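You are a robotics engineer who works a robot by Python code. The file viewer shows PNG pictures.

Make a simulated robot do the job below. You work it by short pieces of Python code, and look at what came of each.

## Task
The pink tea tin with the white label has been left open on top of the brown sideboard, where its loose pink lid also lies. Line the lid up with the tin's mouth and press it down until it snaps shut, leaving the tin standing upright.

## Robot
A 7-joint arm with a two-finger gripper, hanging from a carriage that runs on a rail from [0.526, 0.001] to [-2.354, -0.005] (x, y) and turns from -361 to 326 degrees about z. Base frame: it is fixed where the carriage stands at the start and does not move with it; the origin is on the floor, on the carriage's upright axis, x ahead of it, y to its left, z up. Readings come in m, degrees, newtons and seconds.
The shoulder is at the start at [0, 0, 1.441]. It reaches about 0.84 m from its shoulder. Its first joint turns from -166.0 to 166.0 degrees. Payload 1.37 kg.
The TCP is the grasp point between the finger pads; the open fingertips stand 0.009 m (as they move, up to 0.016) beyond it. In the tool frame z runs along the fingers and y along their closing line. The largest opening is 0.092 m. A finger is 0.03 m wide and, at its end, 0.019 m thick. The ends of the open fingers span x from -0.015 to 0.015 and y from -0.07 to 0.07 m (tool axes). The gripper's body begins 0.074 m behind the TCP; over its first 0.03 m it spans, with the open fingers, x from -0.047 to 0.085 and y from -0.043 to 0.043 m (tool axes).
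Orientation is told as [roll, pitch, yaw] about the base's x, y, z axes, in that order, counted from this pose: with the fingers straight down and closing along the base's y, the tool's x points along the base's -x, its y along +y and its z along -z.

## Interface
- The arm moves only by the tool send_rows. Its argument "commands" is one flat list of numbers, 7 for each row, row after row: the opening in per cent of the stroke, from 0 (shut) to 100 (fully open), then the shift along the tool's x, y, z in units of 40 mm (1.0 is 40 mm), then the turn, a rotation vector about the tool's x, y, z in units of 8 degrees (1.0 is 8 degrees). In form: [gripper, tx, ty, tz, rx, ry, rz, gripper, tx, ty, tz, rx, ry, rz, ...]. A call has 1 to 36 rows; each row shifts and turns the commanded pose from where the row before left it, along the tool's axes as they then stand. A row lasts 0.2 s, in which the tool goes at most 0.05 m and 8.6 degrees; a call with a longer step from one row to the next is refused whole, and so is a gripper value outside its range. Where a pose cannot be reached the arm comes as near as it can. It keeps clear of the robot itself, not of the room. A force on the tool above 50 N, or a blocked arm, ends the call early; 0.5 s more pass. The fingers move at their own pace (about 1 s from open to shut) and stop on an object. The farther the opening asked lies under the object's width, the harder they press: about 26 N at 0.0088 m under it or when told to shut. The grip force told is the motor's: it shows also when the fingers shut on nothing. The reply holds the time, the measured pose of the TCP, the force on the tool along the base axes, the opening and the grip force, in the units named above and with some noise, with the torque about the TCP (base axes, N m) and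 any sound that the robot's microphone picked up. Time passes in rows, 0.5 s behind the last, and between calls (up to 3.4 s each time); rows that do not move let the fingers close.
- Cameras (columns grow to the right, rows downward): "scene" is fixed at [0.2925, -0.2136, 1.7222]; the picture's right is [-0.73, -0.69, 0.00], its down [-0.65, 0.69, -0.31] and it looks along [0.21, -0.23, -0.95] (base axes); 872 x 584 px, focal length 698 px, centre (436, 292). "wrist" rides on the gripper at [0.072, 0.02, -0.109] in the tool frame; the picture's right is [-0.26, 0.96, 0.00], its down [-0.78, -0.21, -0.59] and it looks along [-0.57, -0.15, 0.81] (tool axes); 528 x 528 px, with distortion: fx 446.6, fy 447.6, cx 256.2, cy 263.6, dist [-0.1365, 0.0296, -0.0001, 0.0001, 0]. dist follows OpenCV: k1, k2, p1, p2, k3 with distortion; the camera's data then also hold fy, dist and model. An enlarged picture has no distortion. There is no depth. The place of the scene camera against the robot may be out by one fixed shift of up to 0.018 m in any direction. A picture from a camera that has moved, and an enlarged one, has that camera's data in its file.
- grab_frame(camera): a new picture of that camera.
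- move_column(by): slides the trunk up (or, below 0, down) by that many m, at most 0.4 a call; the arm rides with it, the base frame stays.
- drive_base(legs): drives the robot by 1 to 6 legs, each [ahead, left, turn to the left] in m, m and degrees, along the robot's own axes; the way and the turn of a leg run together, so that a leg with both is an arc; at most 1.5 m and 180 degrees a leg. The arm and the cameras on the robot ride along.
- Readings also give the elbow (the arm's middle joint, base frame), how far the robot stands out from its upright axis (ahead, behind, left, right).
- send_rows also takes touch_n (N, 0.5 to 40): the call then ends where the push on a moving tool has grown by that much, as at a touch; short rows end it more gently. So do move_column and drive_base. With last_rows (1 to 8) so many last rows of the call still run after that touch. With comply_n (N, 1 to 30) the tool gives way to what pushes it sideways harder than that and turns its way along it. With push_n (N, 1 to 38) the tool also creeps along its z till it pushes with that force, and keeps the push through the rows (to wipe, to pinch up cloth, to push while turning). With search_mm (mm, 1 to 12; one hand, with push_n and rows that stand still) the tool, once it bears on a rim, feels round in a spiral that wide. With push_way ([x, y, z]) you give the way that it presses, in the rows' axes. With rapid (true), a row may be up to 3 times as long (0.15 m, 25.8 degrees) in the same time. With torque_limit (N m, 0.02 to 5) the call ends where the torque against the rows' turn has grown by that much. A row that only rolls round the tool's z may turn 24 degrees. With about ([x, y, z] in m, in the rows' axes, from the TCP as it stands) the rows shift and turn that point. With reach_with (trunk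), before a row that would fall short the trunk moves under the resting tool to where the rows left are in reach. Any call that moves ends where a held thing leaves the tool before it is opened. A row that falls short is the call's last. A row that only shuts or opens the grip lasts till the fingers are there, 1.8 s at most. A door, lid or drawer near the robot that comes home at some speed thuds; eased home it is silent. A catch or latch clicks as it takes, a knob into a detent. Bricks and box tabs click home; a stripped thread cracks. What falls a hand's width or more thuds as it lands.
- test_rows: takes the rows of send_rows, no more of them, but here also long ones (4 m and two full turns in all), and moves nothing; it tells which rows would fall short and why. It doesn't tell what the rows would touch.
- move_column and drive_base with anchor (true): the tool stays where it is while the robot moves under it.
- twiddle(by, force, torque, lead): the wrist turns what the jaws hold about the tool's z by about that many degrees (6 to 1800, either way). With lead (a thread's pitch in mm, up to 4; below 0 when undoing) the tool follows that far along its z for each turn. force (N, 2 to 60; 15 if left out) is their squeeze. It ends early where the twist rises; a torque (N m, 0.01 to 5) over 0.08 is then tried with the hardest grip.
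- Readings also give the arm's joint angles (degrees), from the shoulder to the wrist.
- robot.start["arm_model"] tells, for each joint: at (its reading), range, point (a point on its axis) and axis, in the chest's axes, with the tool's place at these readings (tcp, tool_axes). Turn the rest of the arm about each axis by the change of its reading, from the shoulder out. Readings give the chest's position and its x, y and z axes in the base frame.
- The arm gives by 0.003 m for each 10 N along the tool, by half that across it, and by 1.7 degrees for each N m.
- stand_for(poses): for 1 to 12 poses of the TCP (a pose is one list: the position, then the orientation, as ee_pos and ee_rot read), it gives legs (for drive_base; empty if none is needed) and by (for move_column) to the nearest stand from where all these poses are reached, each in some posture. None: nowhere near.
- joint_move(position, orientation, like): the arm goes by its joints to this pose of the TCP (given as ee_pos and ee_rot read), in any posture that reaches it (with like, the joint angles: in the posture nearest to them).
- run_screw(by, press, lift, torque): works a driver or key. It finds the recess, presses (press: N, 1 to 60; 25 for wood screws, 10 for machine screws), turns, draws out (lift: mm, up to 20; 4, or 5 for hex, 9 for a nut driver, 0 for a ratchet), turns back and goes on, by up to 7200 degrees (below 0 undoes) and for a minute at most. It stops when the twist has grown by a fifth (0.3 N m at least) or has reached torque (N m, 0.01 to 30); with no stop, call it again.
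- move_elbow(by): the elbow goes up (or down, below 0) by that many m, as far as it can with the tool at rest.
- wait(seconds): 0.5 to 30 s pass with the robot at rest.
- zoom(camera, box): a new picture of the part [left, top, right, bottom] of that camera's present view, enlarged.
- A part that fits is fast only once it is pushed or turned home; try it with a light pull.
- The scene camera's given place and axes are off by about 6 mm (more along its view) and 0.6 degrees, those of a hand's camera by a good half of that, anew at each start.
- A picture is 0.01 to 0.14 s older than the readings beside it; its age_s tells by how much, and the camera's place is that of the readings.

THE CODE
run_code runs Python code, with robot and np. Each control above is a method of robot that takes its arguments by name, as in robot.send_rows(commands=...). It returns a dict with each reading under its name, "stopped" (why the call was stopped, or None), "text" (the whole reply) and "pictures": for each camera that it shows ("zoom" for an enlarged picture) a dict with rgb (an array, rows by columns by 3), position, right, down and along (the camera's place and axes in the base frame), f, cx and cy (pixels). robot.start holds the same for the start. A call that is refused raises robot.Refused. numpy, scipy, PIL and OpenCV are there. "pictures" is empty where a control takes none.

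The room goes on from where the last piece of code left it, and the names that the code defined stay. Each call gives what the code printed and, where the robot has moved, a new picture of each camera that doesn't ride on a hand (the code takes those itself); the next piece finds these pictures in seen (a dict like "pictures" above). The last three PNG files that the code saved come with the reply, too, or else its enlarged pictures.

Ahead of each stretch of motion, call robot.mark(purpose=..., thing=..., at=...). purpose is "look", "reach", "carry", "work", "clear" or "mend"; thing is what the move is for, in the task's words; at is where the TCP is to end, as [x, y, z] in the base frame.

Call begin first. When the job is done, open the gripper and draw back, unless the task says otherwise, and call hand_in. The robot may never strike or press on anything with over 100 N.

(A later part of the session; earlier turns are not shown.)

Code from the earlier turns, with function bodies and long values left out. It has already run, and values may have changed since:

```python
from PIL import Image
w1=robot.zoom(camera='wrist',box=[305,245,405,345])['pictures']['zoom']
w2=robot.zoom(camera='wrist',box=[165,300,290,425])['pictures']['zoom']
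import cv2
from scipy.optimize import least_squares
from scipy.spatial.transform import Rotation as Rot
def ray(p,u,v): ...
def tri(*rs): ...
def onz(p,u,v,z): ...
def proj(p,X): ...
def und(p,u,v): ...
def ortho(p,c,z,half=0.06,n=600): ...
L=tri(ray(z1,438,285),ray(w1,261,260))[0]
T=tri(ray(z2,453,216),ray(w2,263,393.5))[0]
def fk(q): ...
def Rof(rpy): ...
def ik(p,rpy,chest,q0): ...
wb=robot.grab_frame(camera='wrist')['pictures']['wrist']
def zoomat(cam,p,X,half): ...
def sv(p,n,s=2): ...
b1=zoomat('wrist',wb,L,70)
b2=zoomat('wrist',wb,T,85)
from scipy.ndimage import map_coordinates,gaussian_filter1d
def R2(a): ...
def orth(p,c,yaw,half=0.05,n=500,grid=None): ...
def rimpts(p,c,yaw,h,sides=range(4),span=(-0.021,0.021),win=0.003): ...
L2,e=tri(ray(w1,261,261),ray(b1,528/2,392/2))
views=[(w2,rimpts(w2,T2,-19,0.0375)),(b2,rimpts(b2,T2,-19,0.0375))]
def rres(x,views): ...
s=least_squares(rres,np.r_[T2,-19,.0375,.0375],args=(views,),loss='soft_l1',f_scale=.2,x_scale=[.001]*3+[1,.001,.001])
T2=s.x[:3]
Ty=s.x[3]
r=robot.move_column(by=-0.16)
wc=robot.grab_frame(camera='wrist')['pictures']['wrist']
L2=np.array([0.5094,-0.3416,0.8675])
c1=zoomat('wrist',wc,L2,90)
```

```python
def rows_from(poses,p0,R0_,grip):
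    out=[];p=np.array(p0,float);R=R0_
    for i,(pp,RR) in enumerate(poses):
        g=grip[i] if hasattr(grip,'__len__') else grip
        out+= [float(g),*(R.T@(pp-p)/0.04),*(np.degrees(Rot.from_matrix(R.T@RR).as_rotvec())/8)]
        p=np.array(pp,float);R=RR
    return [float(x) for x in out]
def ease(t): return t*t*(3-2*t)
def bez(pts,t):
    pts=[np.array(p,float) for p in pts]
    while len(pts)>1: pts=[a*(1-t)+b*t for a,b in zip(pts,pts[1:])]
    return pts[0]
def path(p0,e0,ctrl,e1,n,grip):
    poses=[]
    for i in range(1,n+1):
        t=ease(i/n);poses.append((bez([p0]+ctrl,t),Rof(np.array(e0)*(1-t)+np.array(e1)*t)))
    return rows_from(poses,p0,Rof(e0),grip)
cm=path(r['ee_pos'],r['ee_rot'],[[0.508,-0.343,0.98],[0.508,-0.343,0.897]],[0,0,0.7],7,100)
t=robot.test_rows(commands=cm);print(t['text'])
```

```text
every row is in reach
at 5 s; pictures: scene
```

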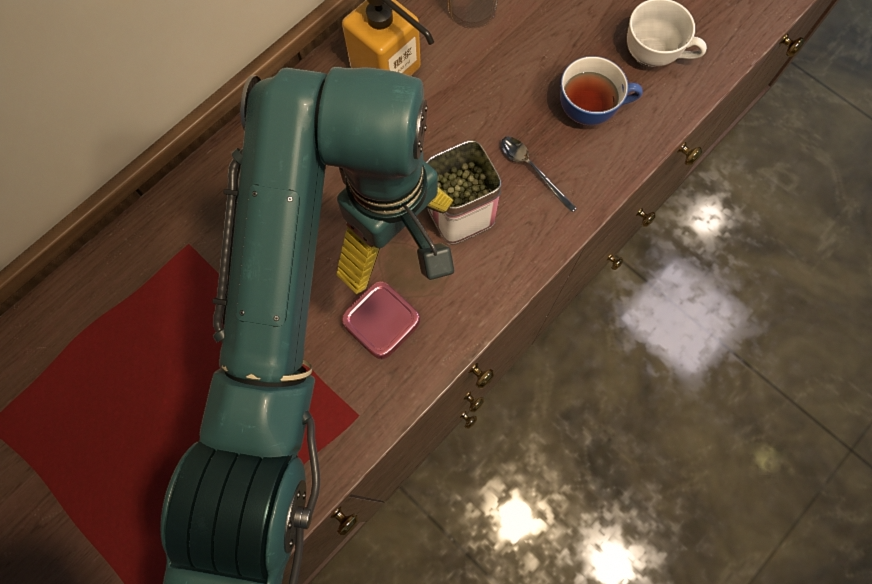

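```python
robot.mark(purpose='reach',thing='pink lid',at=[0.508,-0.343,0.866])
r=robot.send_rows(commands=cm);print(r['text'])
rd=r
wd=robot.grab_frame(camera='wrist')['pictures']['wrist']
L3=np.array([0.508,-0.343,0.8675])
d1=zoomat('wrist',wd,L3+[-0.006,0,0],165)
sv(wd,'w',1);sv(d1,'d1')
Image.fromarray(np.hstack([orth(p,L3,0.7,grid=[.038,.032]) for p in(b1,c1,d1)])).save('o.png')
```

```text
clock: 6.6
ee_pos: [0.5071, -0.3418, 0.8973]
ee_rot: [0.0, 0.0, 0.4]
ft_force: [0.2, -0.5, -0.1]
torque: [0.06, 0.02, -0.01]
gripper_width: 0.0918
gripper_force: 0.0
joint angles: [52.4, -24.0, 88.6, 35.0, -0.1, -99.6, -52.9]
elbow: [0.3784, -0.0751, 1.1058]
joints allow a turn about the tool's z of: [220.0, -110.0]
trunk travel left (down, up): [-0.32, 0.34]
robot x, y, heading: [0.3205, 0.002, -0.1]
stands out: [0.322, 0.117, 0.131, 0.414]
chest position: [0.32, 0.0007, 1.2834]
chest axes: [[1.0, -0.0016, 0.0], [0.0016, 1.0, -0.0001], [0.0, 0.0001, 1.0]]
at 7 s; pictures: scene, w.png, d1.png, o.png
```

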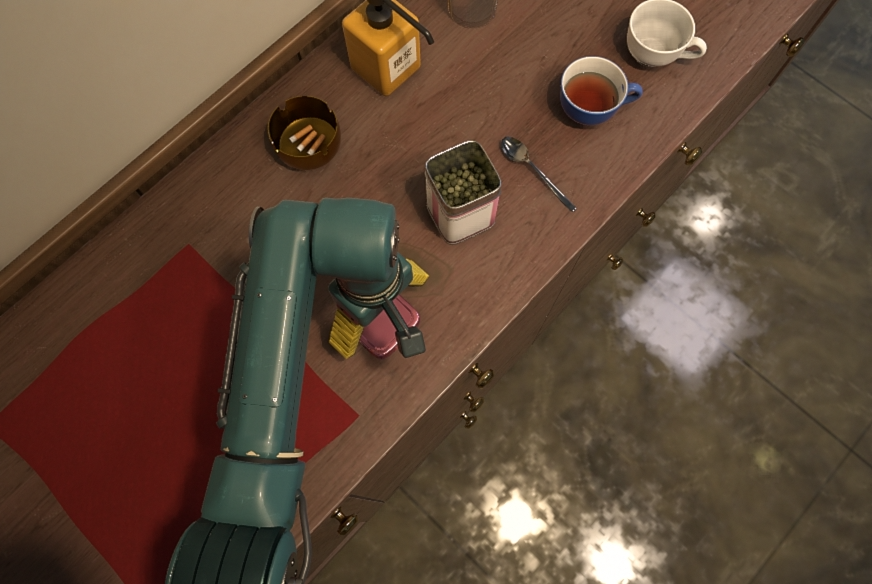

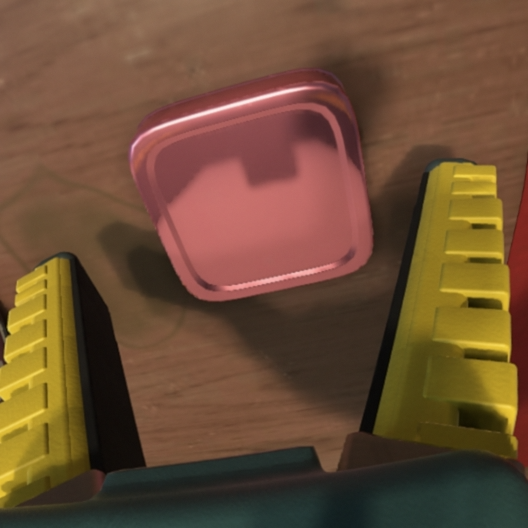

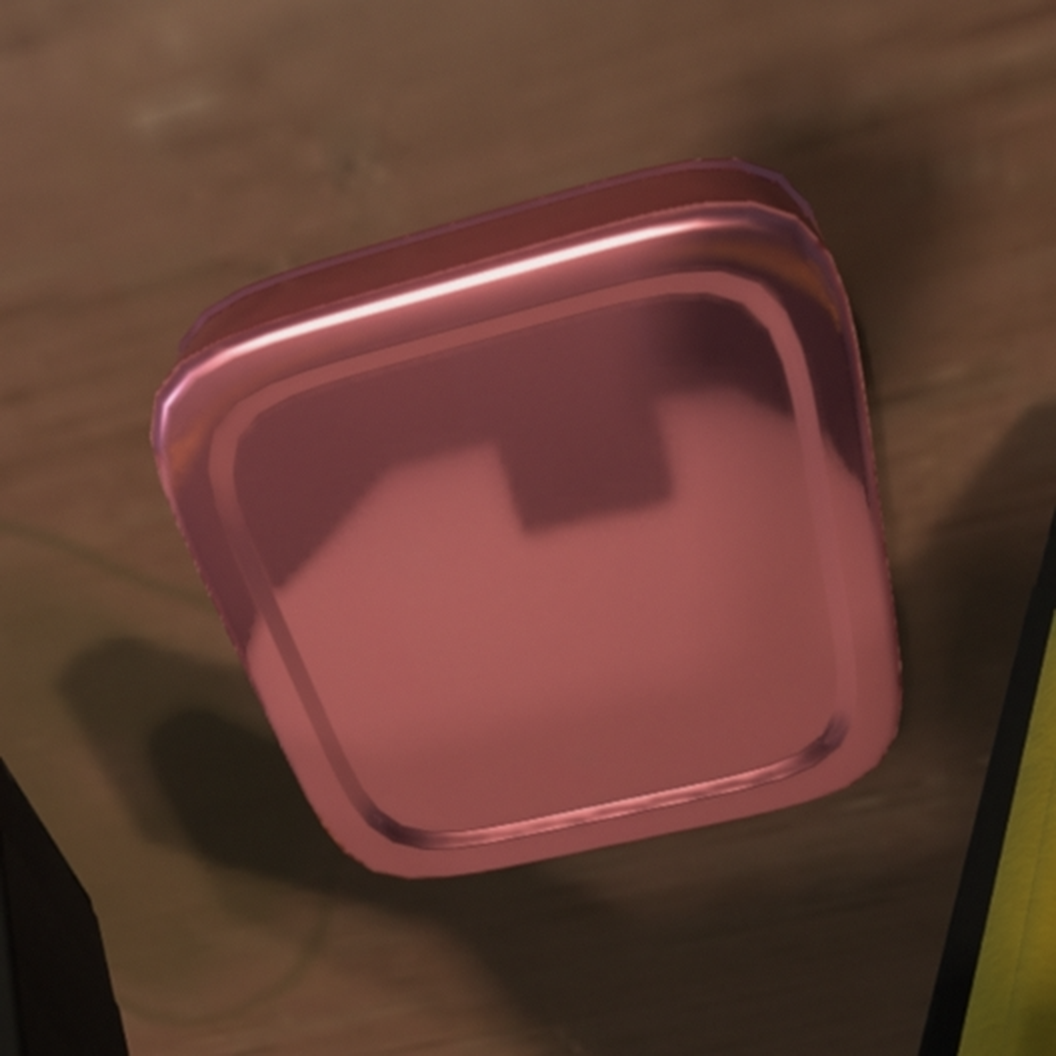

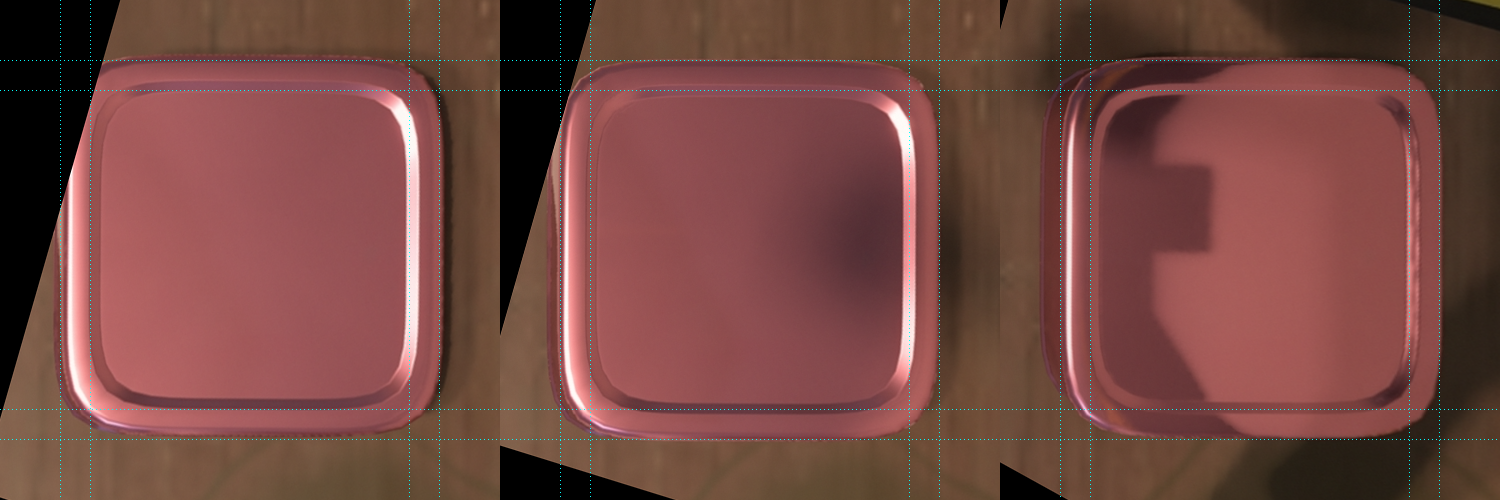

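```python
from scipy.ndimage import gaussian_filter
def patch(p,c,half=0.02,n=160):
    g=orth(p,np.array(c),0,half,n).astype(np.float32).mean(2)
    return gaussian_filter(g,1.5)-gaussian_filter(g,10)
for c in([0.447,-0.352,0.851],[0.505,-0.396,0.851],[0.45,-0.375,0.851]):
    A=patch(d1,c,0.0125,101);rs=[(d1['position'],(c-d1['position'])/np.linalg.norm(c-d1['position']))]
    B=patch(w1,c,0.02,161)
    m=cv2.matchTemplate(B,A,cv2.TM_CCOEFF_NORMED);_,mx,_,loc=cv2.minMaxLoc(m)
    c2=np.array(c)+[(loc[0]-30)*0.00025,-(loc[1]-30)*0.00025,0]
    rs.append((w1['position'],(c2-w1['position'])/np.linalg.norm(c2-w1['position'])))
    print(mx,loc,tri(*rs))
Rt=Rof(rd['ee_rot'])
print(Rt.T@(wd['position']-rd['ee_pos']),Rt.T@wd['right'],Rt.T@wd['down'],Rt.T@wd['along'])
# overlay fingertips
im=cv2.resize(wd['rgb'],None,fx=2,fy=2,interpolation=cv2.INTER_CUBIC)
for y in(-.046,.046):
  for x in(-.015,.015):
    for z in(0.009,0,-0.02):
        u,v=proj(wd,Rt@[x,y,z]+rd['ee_pos'])[0]*2;cv2.circle(im,(int(u),int(v)),3,(0,255,255),-1)
sv(im,'o',1)
```

```text
0.9277245998382568 (0, 0) (array([ 0.44573183, -0.34851049,  0.84544671]), [np.float64(0.004734148513483183), np.float64(0.004734148513483238)])
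0.26345157623291016 (49, 9) (array([ 0.49938903, -0.39020086,  0.86311566]), [np.float64(0.0001088590173303735), np.float64(0.00010885901733047124)])
0.6597513556480408 (0, 0) (array([ 0.44797489, -0.37150053,  0.84794059]), [np.float64(0.004812682392965069), np.float64(0.004812682392964977)])
[ 0.07207048  0.0188036  -0.1076    ] [-0.26254255  0.96489064  0.0017    ] [-0.77984422 -0.21124944 -0.5891    ] [-0.56812498 -0.15597003  0.808     ]
at 7 s; pictures: o.png
```

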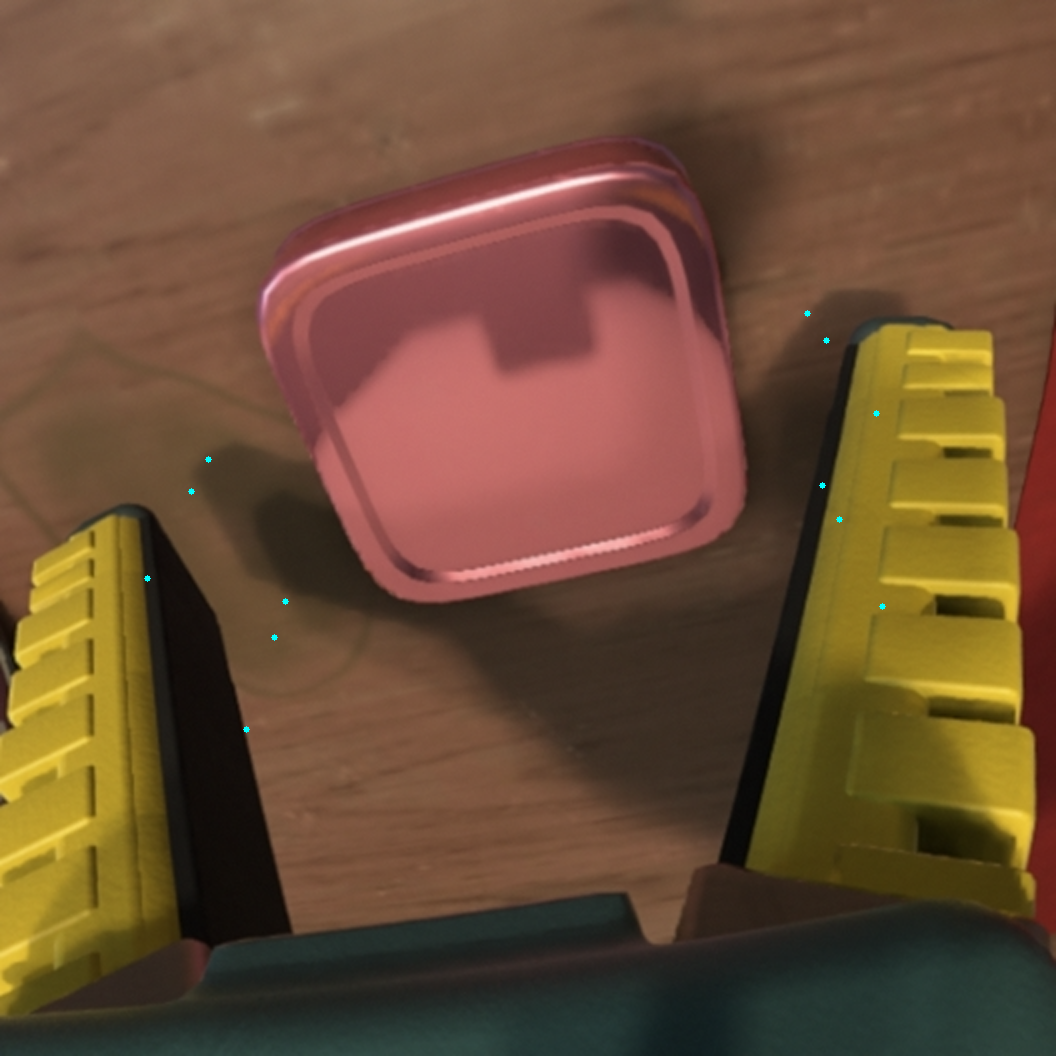

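```python
def toolcam(p,r):
    Rt=Rof(r['ee_rot']);q=dict(p)
    q['position']=Rt.T@(p['position']-r['ee_pos'])
    for k in('right','down','along'):q[k]=Rt.T@p[k]
    return q
wt=toolcam(wd,rd)
def onx(p,u,v,x):
    o,d=ray(p,*und(p,u,v));return (o+d*(x-o[0])/d[0]).round(4)
for nm,pts,x in(('Lnear',[(152,515),(172,720),(195,938)],.015),('Lfar',[(217,617),(250,760),(290,930)],-.015),('Rnear',[(848,345),(790,590),(722,863)],.015)):
    print(nm,[onx(wt,u/2,v/2,x) for u,v in pts])
for c in([0.457,-0.352,0.851],[0.492,-0.405,0.851],[0.45,-0.375,0.851],[0.445,-0.38,0.851]):
  for pa in(wd,):
    A=patch(pa,c,0.008,65);rs=[(pa['position'],(c-pa['position'])/np.linalg.norm(c-pa['position']))]
    B=patch(w1,c,0.012,97)
    m=cv2.matchTemplate(B,A,cv2.TM_CCOEFF_NORMED);_,mx,_,loc=cv2.minMaxLoc(m)
    c2=np.array(c)+[(loc[0]-16)*0.00025,-(loc[1]-16)*0.00025,0]
    rs.append((w1['position'],(c2-w1['position'])/np.linalg.norm(c2-w1['position'])))
    print(mx,loc,tri(*rs))
print(tri(ray(w1,365/2,175/2),ray(d1,345/2,168/2)))
zz=robot.zoom(camera='scene',box=[310,240,450,380])['pictures']['zoom'];sv(zz,'zz',1)
Image.fromarray(np.hstack([orth(p,np.array([0.48,-0.36,0.851]),0,grid=[.01,.03]) for p in(w1,d1)])).save('o.png')
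```

```text
Lnear [array([ 0.015 , -0.0513, -0.0039]), array([ 0.015 , -0.0331, -0.047 ]), array([ 0.015 , -0.0229, -0.0723])]
Lfar [array([-0.015 , -0.0593,  0.0087]), array([-0.015 , -0.0439, -0.0262]), array([-0.015, -0.032, -0.054])]
Rnear [array([ 0.015 ,  0.0481, -0.0026]), array([ 0.015 ,  0.0296, -0.0457]), array([ 0.015 ,  0.0185, -0.072 ])]
0.8833522200584412 (19, 12) (array([ 0.45663206, -0.35136524,  0.85271252]), [np.float64(0.00033204087739673423), np.float64(0.00033204087739651614)])
0.10031449794769287 (11, 23) (array([ 0.49338679, -0.40694143,  0.84759746]), [np.float64(0.00015743138098032062), np.float64(0.0001574313809803265)])
0.44582051038742065 (16, 25) (array([ 0.45059372, -0.37646981,  0.84933381]), [np.float64(0.0009537541097267638), np.float64(0.0009537541097267497)])
0.7437566518783569 (18, 12) (array([ 0.44477374, -0.37922853,  0.85229484]), [np.float64(0.0003088974109382582), np.float64(0.00030889741093810145)])
(array([ 0.46100298, -0.35212945,  0.85305741]), [np.float64(0.0004458913883225139), np.float64(0.000445891388322594)])
at 7 s; pictures: zz.png, o.png
```

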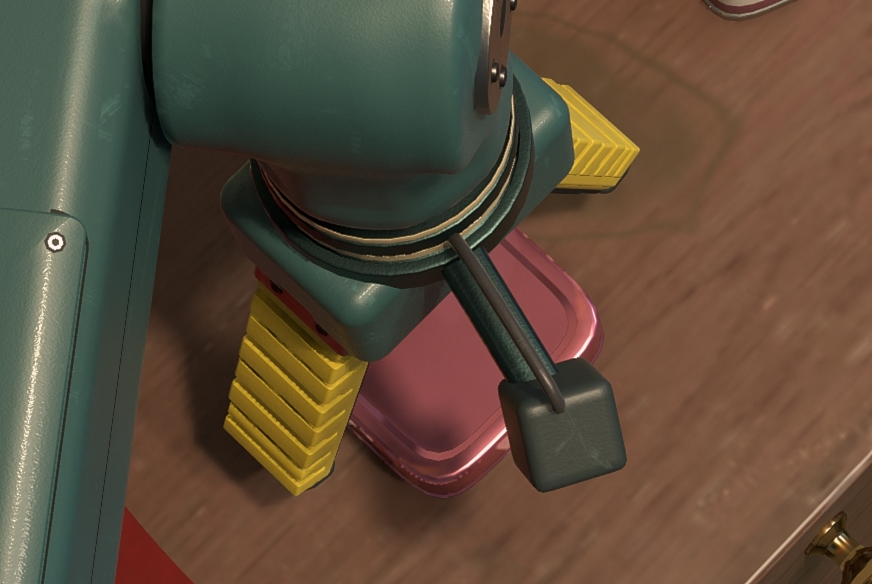

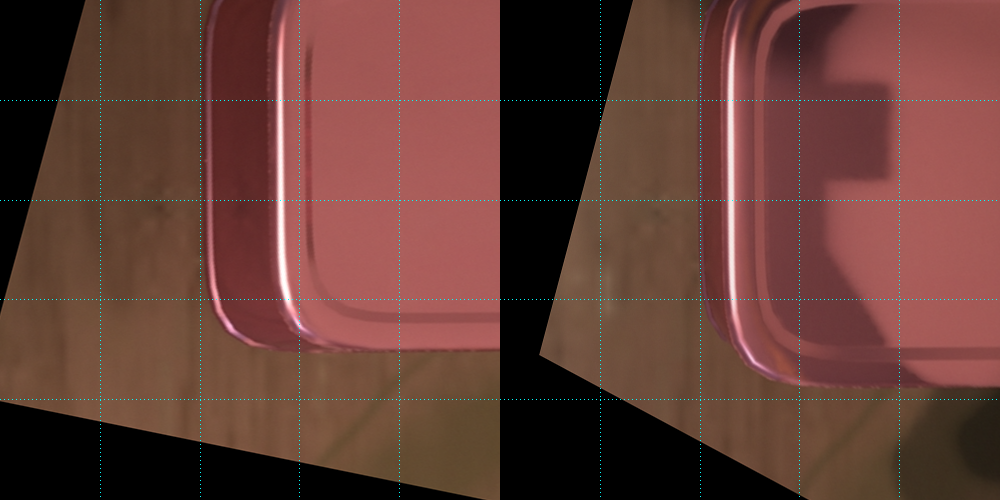

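```python
tgt=[0.5082,-0.3413,0.868]
robot.mark(purpose='reach',thing='pink lid',at=tgt)
cm=path(r['ee_pos'],r['ee_rot'],[tgt],[0,0,0.5],4,100)+[85,0,0,0,0,0,0]+[70,0,0,0,0,0,0]+[50,0,0,0,0,0,0]
r=robot.send_rows(commands=cm);print(r['text'])
re=r
we=robot.grab_frame(camera='wrist')['pictures']['wrist']
e1=robot.zoom(camera='wrist',box=[70,50,440,420])['pictures']['zoom']
sv(e1,'e1')
Image.fromarray(np.hstack([orth(p,L3,0.7,grid=[.038,.032]) for p in(d1,e1)])).save('o.png')
```

```text
clock: 9.0
ee_pos: [0.5095, -0.3412, 0.8674]
ee_rot: [0.0, 0.1, 0.9]
ft_force: [-0.4, 1.6, 3.0]
mean force: [0.02, 0.48, 1.23]
torque: [0.03, 0.02, 0.03]
gripper_width: 0.0762
gripper_force: 26.3
joint angles: [52.2, -23.0, 84.8, 33.8, 0.0, -95.7, -53.2]
elbow: [0.3775, -0.0689, 1.0966]
joints allow a turn about the tool's z of: [220.0, -120.0]
trunk travel left (down, up): [-0.32, 0.34]
robot x, y, heading: [0.3205, 0.0019, -0.1]
stands out: [0.322, 0.116, 0.13, 0.402]
chest position: [0.32, 0.0008, 1.2834]
chest axes: [[1.0, -0.0016, 0.0], [0.0016, 1.0, 0.0], [0.0, 0.0, 1.0]]
at 9 s; pictures: scene, e1.png, o.png
```

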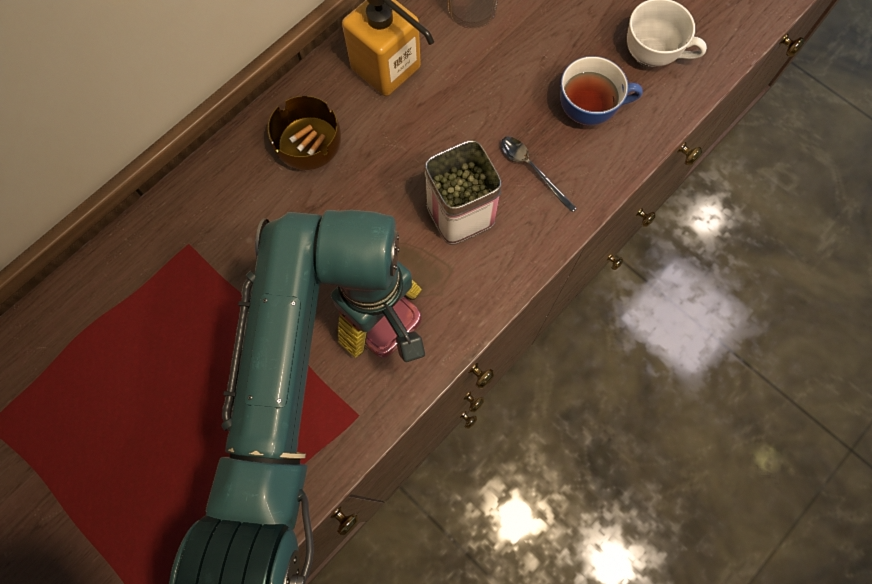

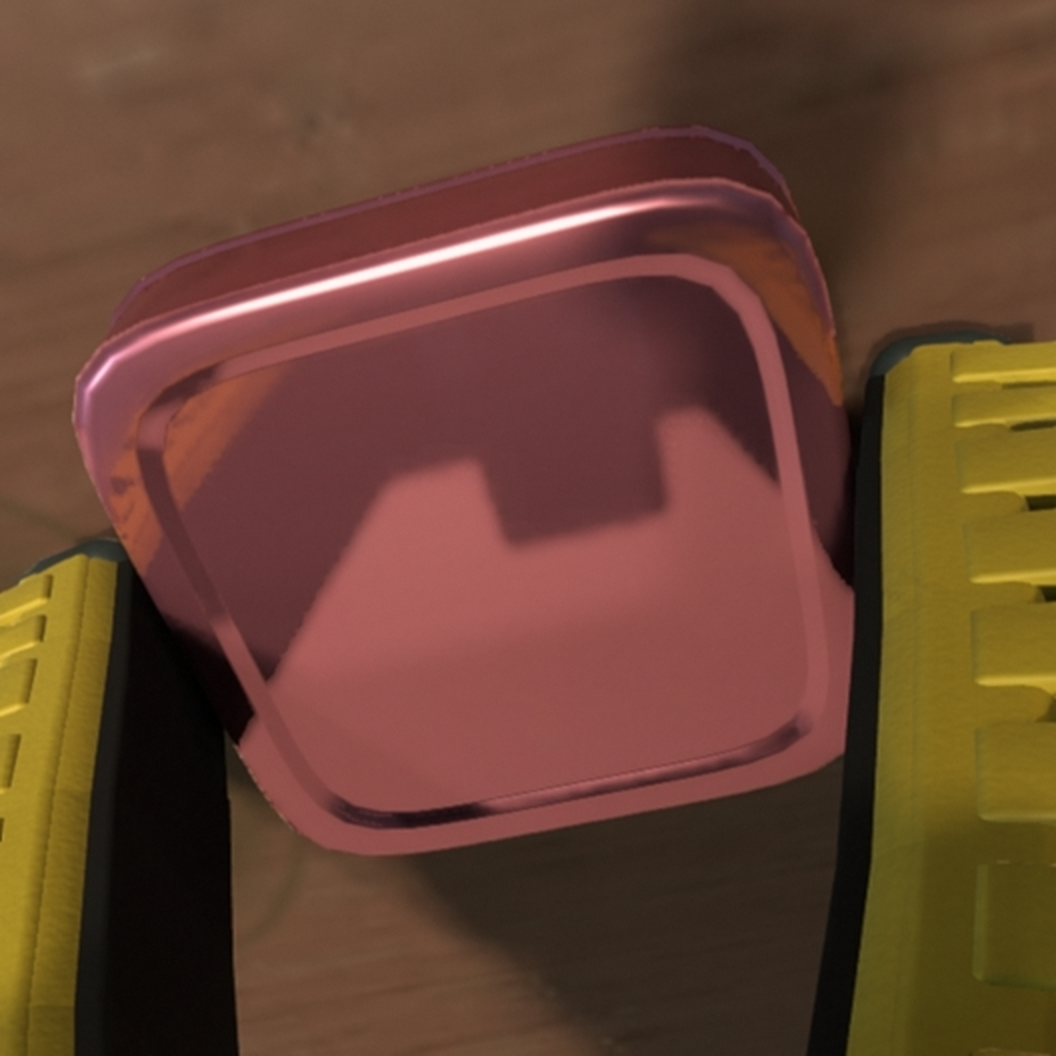

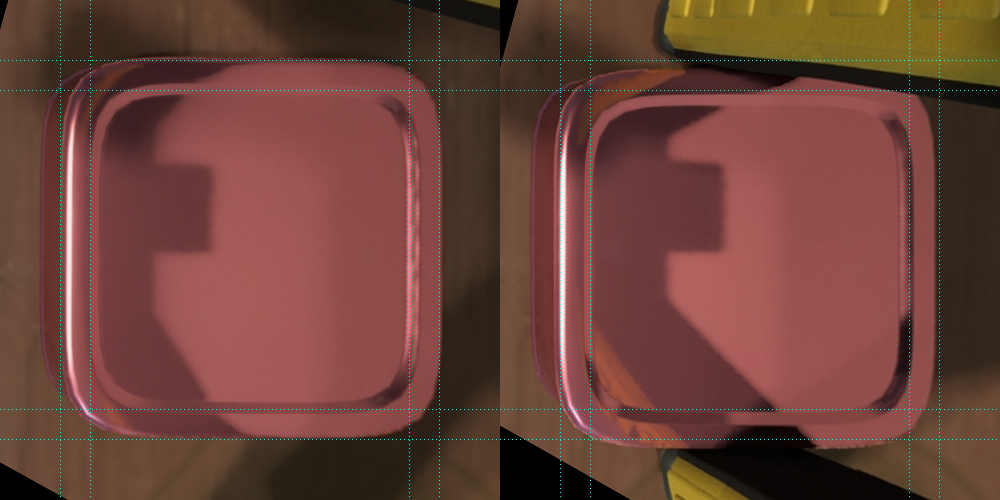

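```python
tgt=[0.5393,-0.518,1.010]
p0=np.array(r['ee_pos'])
ctrl=[p0+[0,0,0.13],[0.511,-0.345,1.05],[0.535,-0.50,1.035],tgt]
print(np.array([bez([p0]+ctrl,ease(i/15)) for i in range(16)]).round(3))
cm=path(p0,r['ee_rot'],ctrl,[0,0,-19.6],15,50)
t=robot.test_rows(commands=cm);print(t['text'])
if 'every row' in t['text']:
    robot.mark(purpose='carry',thing='pink lid',at=[0.5393,-0.518,0.981])
    r=robot.send_rows(commands=cm);print(r['text'])
    rf=r
    wf=robot.grab_frame(camera='wrist')['pictures']['wrist']
    f1=robot.zoom(camera='wrist',box=[70,50,440,420])['pictures']['zoom']
    f2=robot.zoom(camera='wrist',box=[85,0,385,300])['pictures']['zoom']
    fs=robot.zoom(camera='scene',box=[400,110,540,250])['pictures']['zoom']
    sv(f1,'f1');sv(f2,'f2');sv(fs,'fs',1)
```

```text
[[ 0.509 -0.341  0.867]
 [ 0.51  -0.341  0.874]
 [ 0.51  -0.341  0.892]
 [ 0.51  -0.342  0.917]
 [ 0.51  -0.345  0.945]
 [ 0.511 -0.351  0.972]
 [ 0.513 -0.363  0.995]
 [ 0.516 -0.382  1.013]
 [ 0.52  -0.406  1.024]
 [ 0.525 -0.434  1.028]
 [ 0.53  -0.462  1.028]
 [ 0.533 -0.486  1.024]
 [ 0.536 -0.503  1.019]
 [ 0.538 -0.513  1.015]
 [ 0.539 -0.517  1.011]
 [ 0.539 -0.518  1.01 ]]
every row is in reach
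clock: 12.4
ee_pos: [0.5382, -0.5208, 1.0108]
ee_rot: [0.2, -0.3, -19.4]
ft_force: [-0.6, 0.0, 0.5]
torque: [-0.01, 0.04, -0.03]
gripper_width: 0.0759
gripper_force: 26.3
joint angles: [61.2, 46.8, 44.8, 9.6, 0.3, -101.1, -41.8]
elbow: [0.45, -0.2365, 1.2129]
joints allow a turn about the tool's z of: [210.0, -130.0]
trunk travel left (down, up): [-0.32, 0.34]
robot x, y, heading: [0.3205, 0.0019, -0.1]
stands out: [0.322, 0.094, 0.094, 0.581]
chest position: [0.3203, -0.0003, 1.2789]
chest axes: [[1.0, -0.0016, 0.0], [0.0016, 1.0, -0.0001], [0.0, 0.0001, 1.0]]
at 12 s; pictures: scene, f1.png, f2.png, fs.png
```

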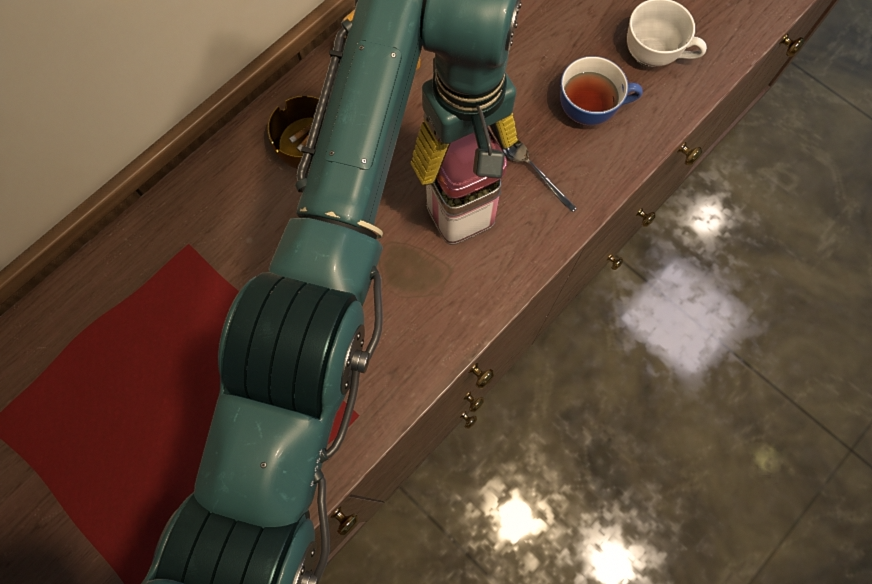

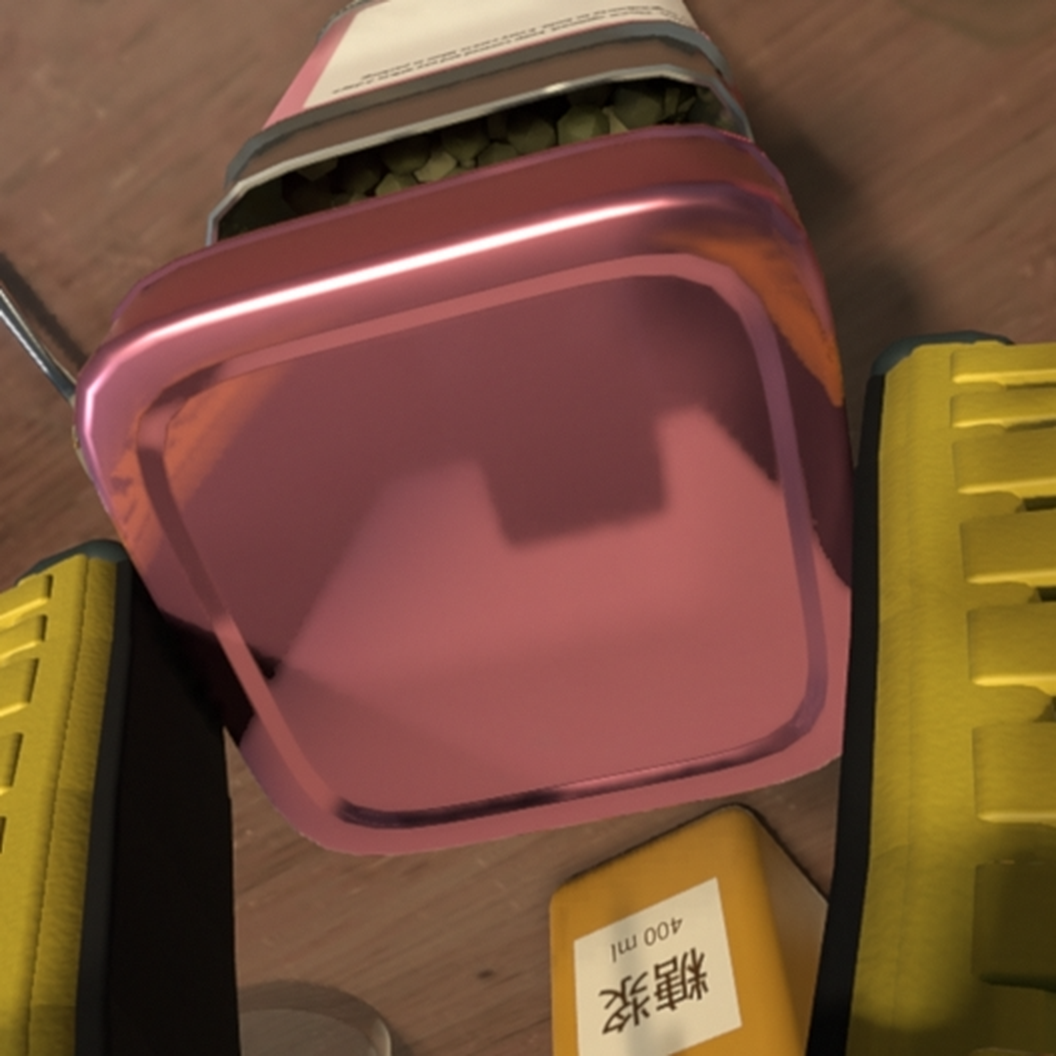

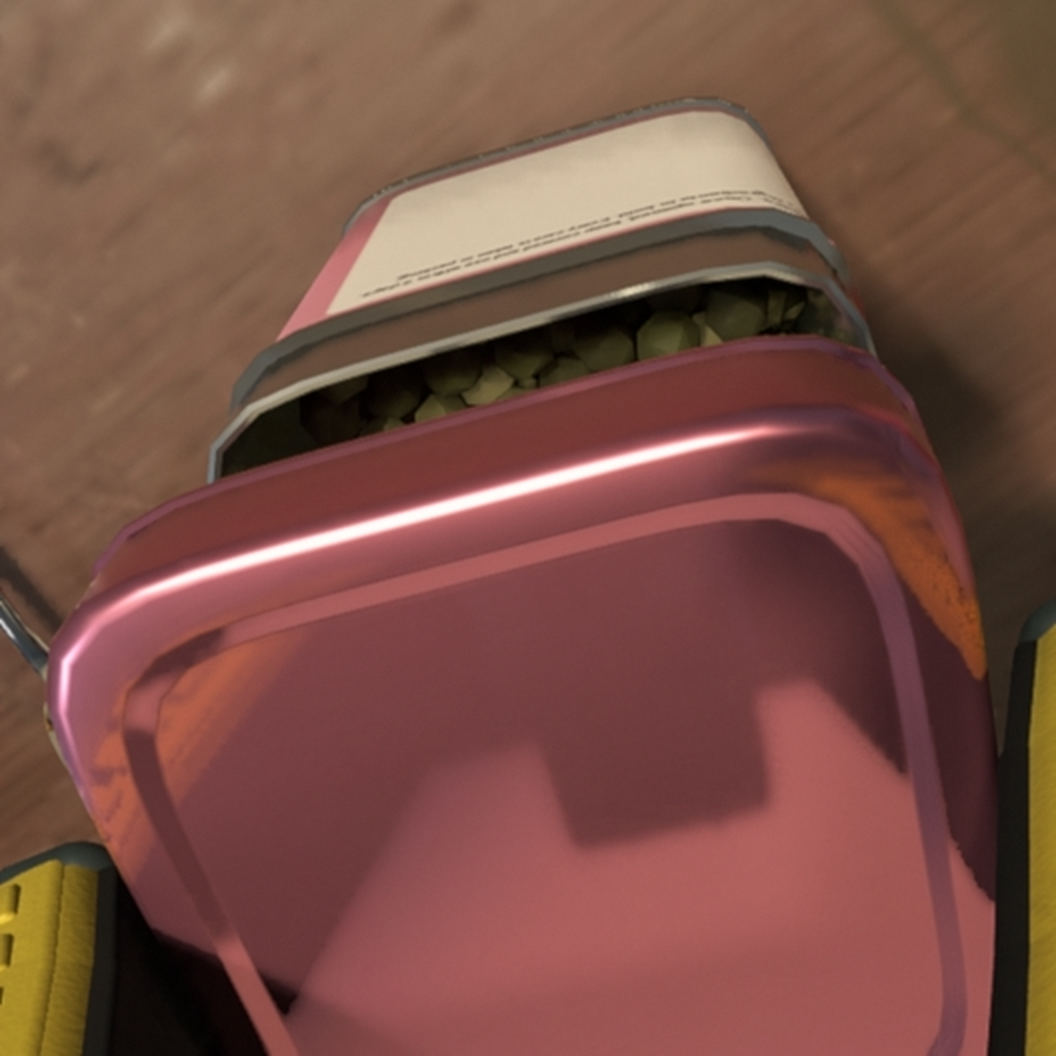

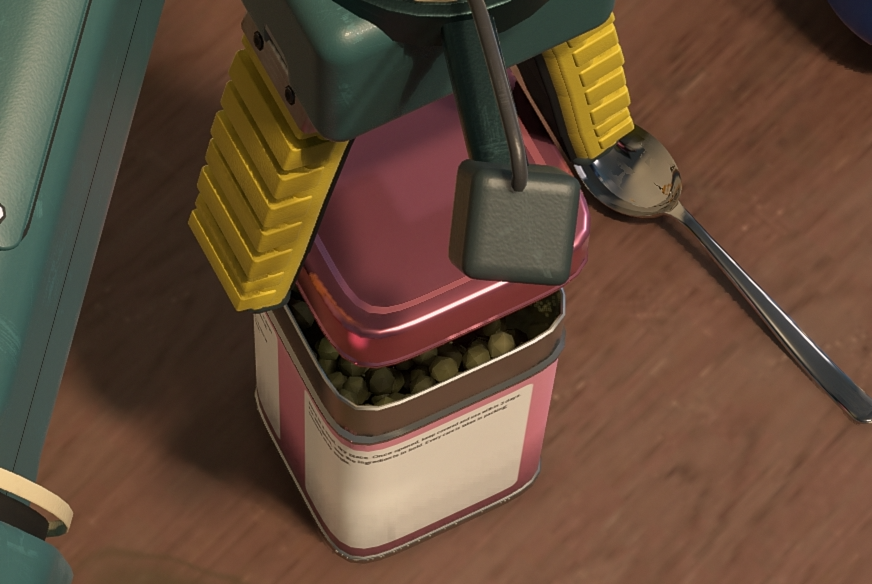

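```python
Re=Rof(re['ee_rot']);Rf=Rof(rf['ee_rot'])
lid_t=Re.T@(np.array([0.507,-0.3449,0.8675])-re['ee_pos']);print(lid_t)
Lf=Rf@lid_t+rf['ee_pos'];print(Lf)
for p in(e1,):print(toolcam(p,re)['position'])
for p in(wf,f1,f2):print(toolcam(p,rf)['position'],p['position'])
A=orth(f1,Lf,-19.7,0.045,900,grid=[.038,.0325,0]);B=orth(f2,T2,Ty,0.045,900,grid=[.0362,0]);C=orth(b2,T2,Ty,0.045,900,grid=[.0362,0])
D=orth(f2,Lf-[0,0,0.0152],-19.7,0.045,900,grid=[.038,0])
sv(A,'a',1);sv(np.hstack([B[:,:300],C[:,:300],D[:,:300]]),'b',1)
```

```text
[ 2.55797929e-03 -3.66027525e-03 -9.55356317e-05]
[ 0.53457098 -0.52340295  1.01086936]
[ 0.07380299  0.0187586  -0.10797135]
[ 0.07205963  0.01964826 -0.10801086] [ 0.4761 -0.4785  1.1185]
[ 0.07205963  0.01964826 -0.10801086] [ 0.4761 -0.4785  1.1185]
[ 0.07205963  0.01964826 -0.10801086] [ 0.4761 -0.4785  1.1185]
at 12 s; pictures: a.png, b.png
```

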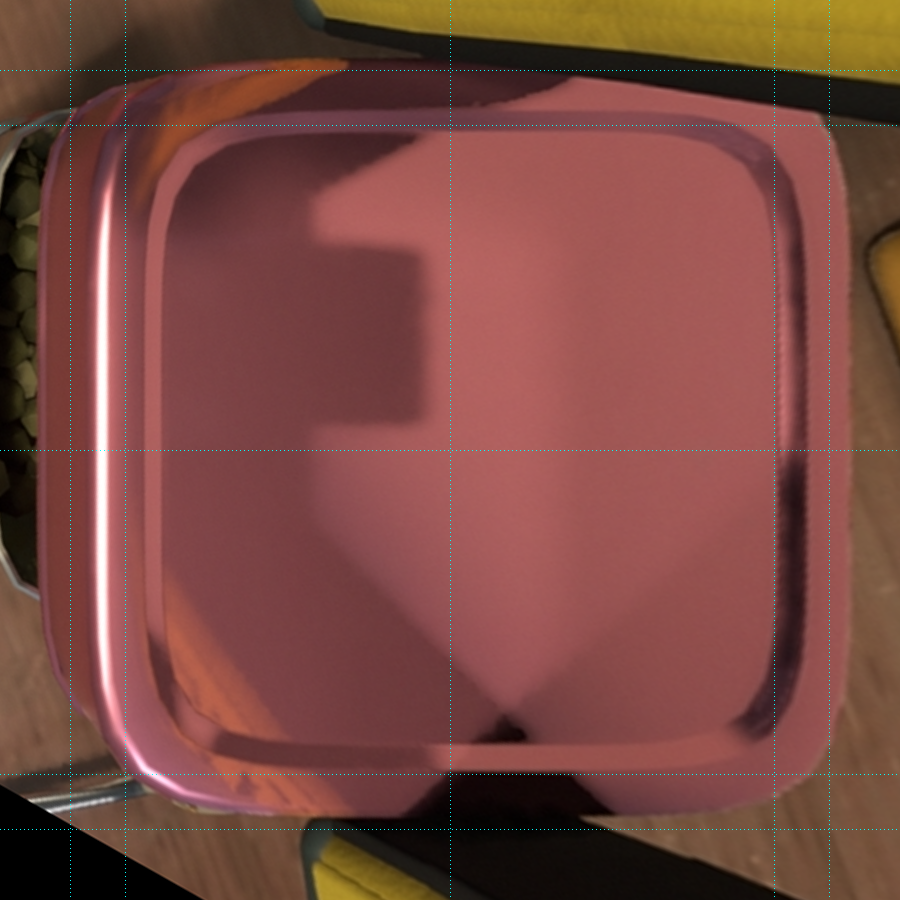

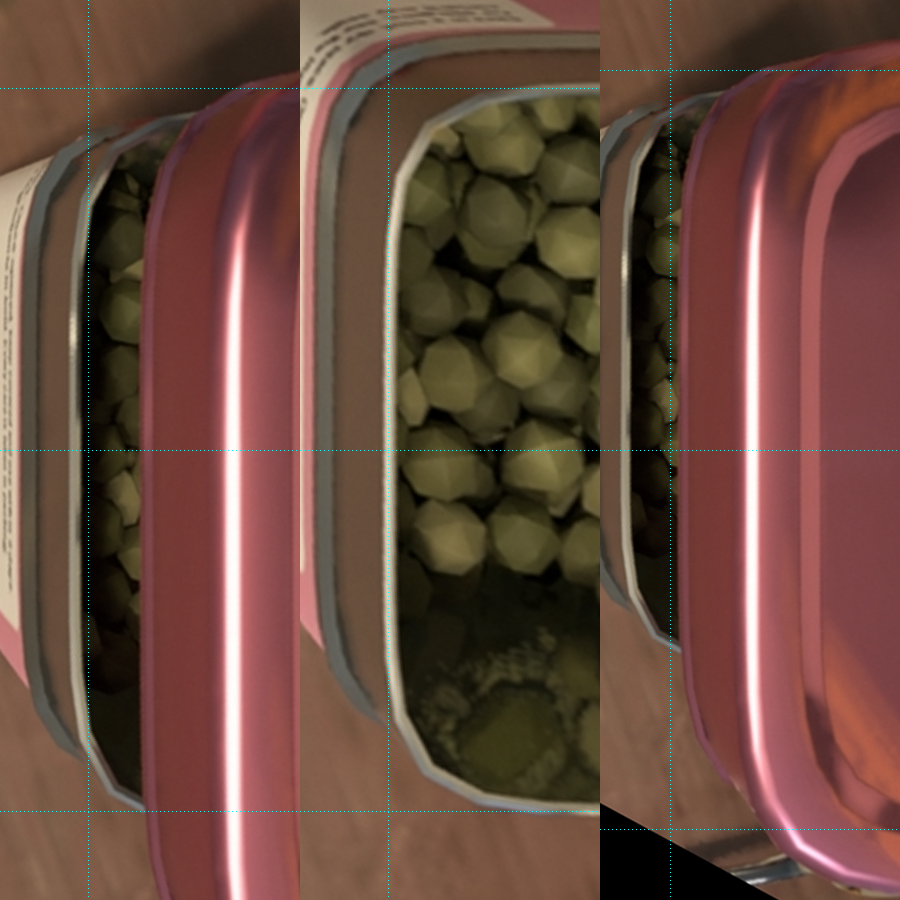

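```python
p0=np.array(r['ee_pos'])
tgt=p0+[-0.0002,0.0019,0];tgt[2]=0.987
robot.mark(purpose='carry',thing='pink lid',at=[float(tgt[0]),float(tgt[1]),0.98])
cm=path(p0,r['ee_rot'],[tgt],[0.05,0,-19.5],4,50)
r=robot.send_rows(commands=cm);print(r['text'])
rg_=r
g1=robot.zoom(camera='wrist',box=[70,50,440,420])['pictures']['zoom']
g2=robot.zoom(camera='wrist',box=[85,0,385,300])['pictures']['zoom']
gs=robot.zoom(camera='scene',box=[410,135,520,245])['pictures']['zoom']
print(toolcam(g1,r)['position'])
sv(g2,'g2');sv(gs,'gs',1.5)
```

```text
clock: 13.5
ee_pos: [0.5415, -0.5167, 0.9852]
ee_rot: [0.0, 0.3, -19.8]
ft_force: [0.0, -0.1, 0.9]
torque: [-0.02, 0.01, 0.02]
gripper_width: 0.0759
gripper_force: 26.1
joint angles: [60.8, 44.7, 43.9, 10.1, -0.1, -98.8, -41.1]
elbow: [0.4543, -0.2341, 1.1993]
joints allow a turn about the tool's z of: [210.0, -130.0]
trunk travel left (down, up): [-0.32, 0.34]
robot x, y, heading: [0.3205, 0.0019, -0.1]
stands out: [0.322, 0.094, 0.094, 0.578]
chest position: [0.3203, -0.0002, 1.2789]
chest axes: [[1.0, -0.0016, 0.0], [0.0016, 1.0, 0.0], [0.0, 0.0, 1.0]]
[ 0.07357333  0.01856792 -0.10821626]
at 14 s; pictures: scene, g2.png, gs.png
```

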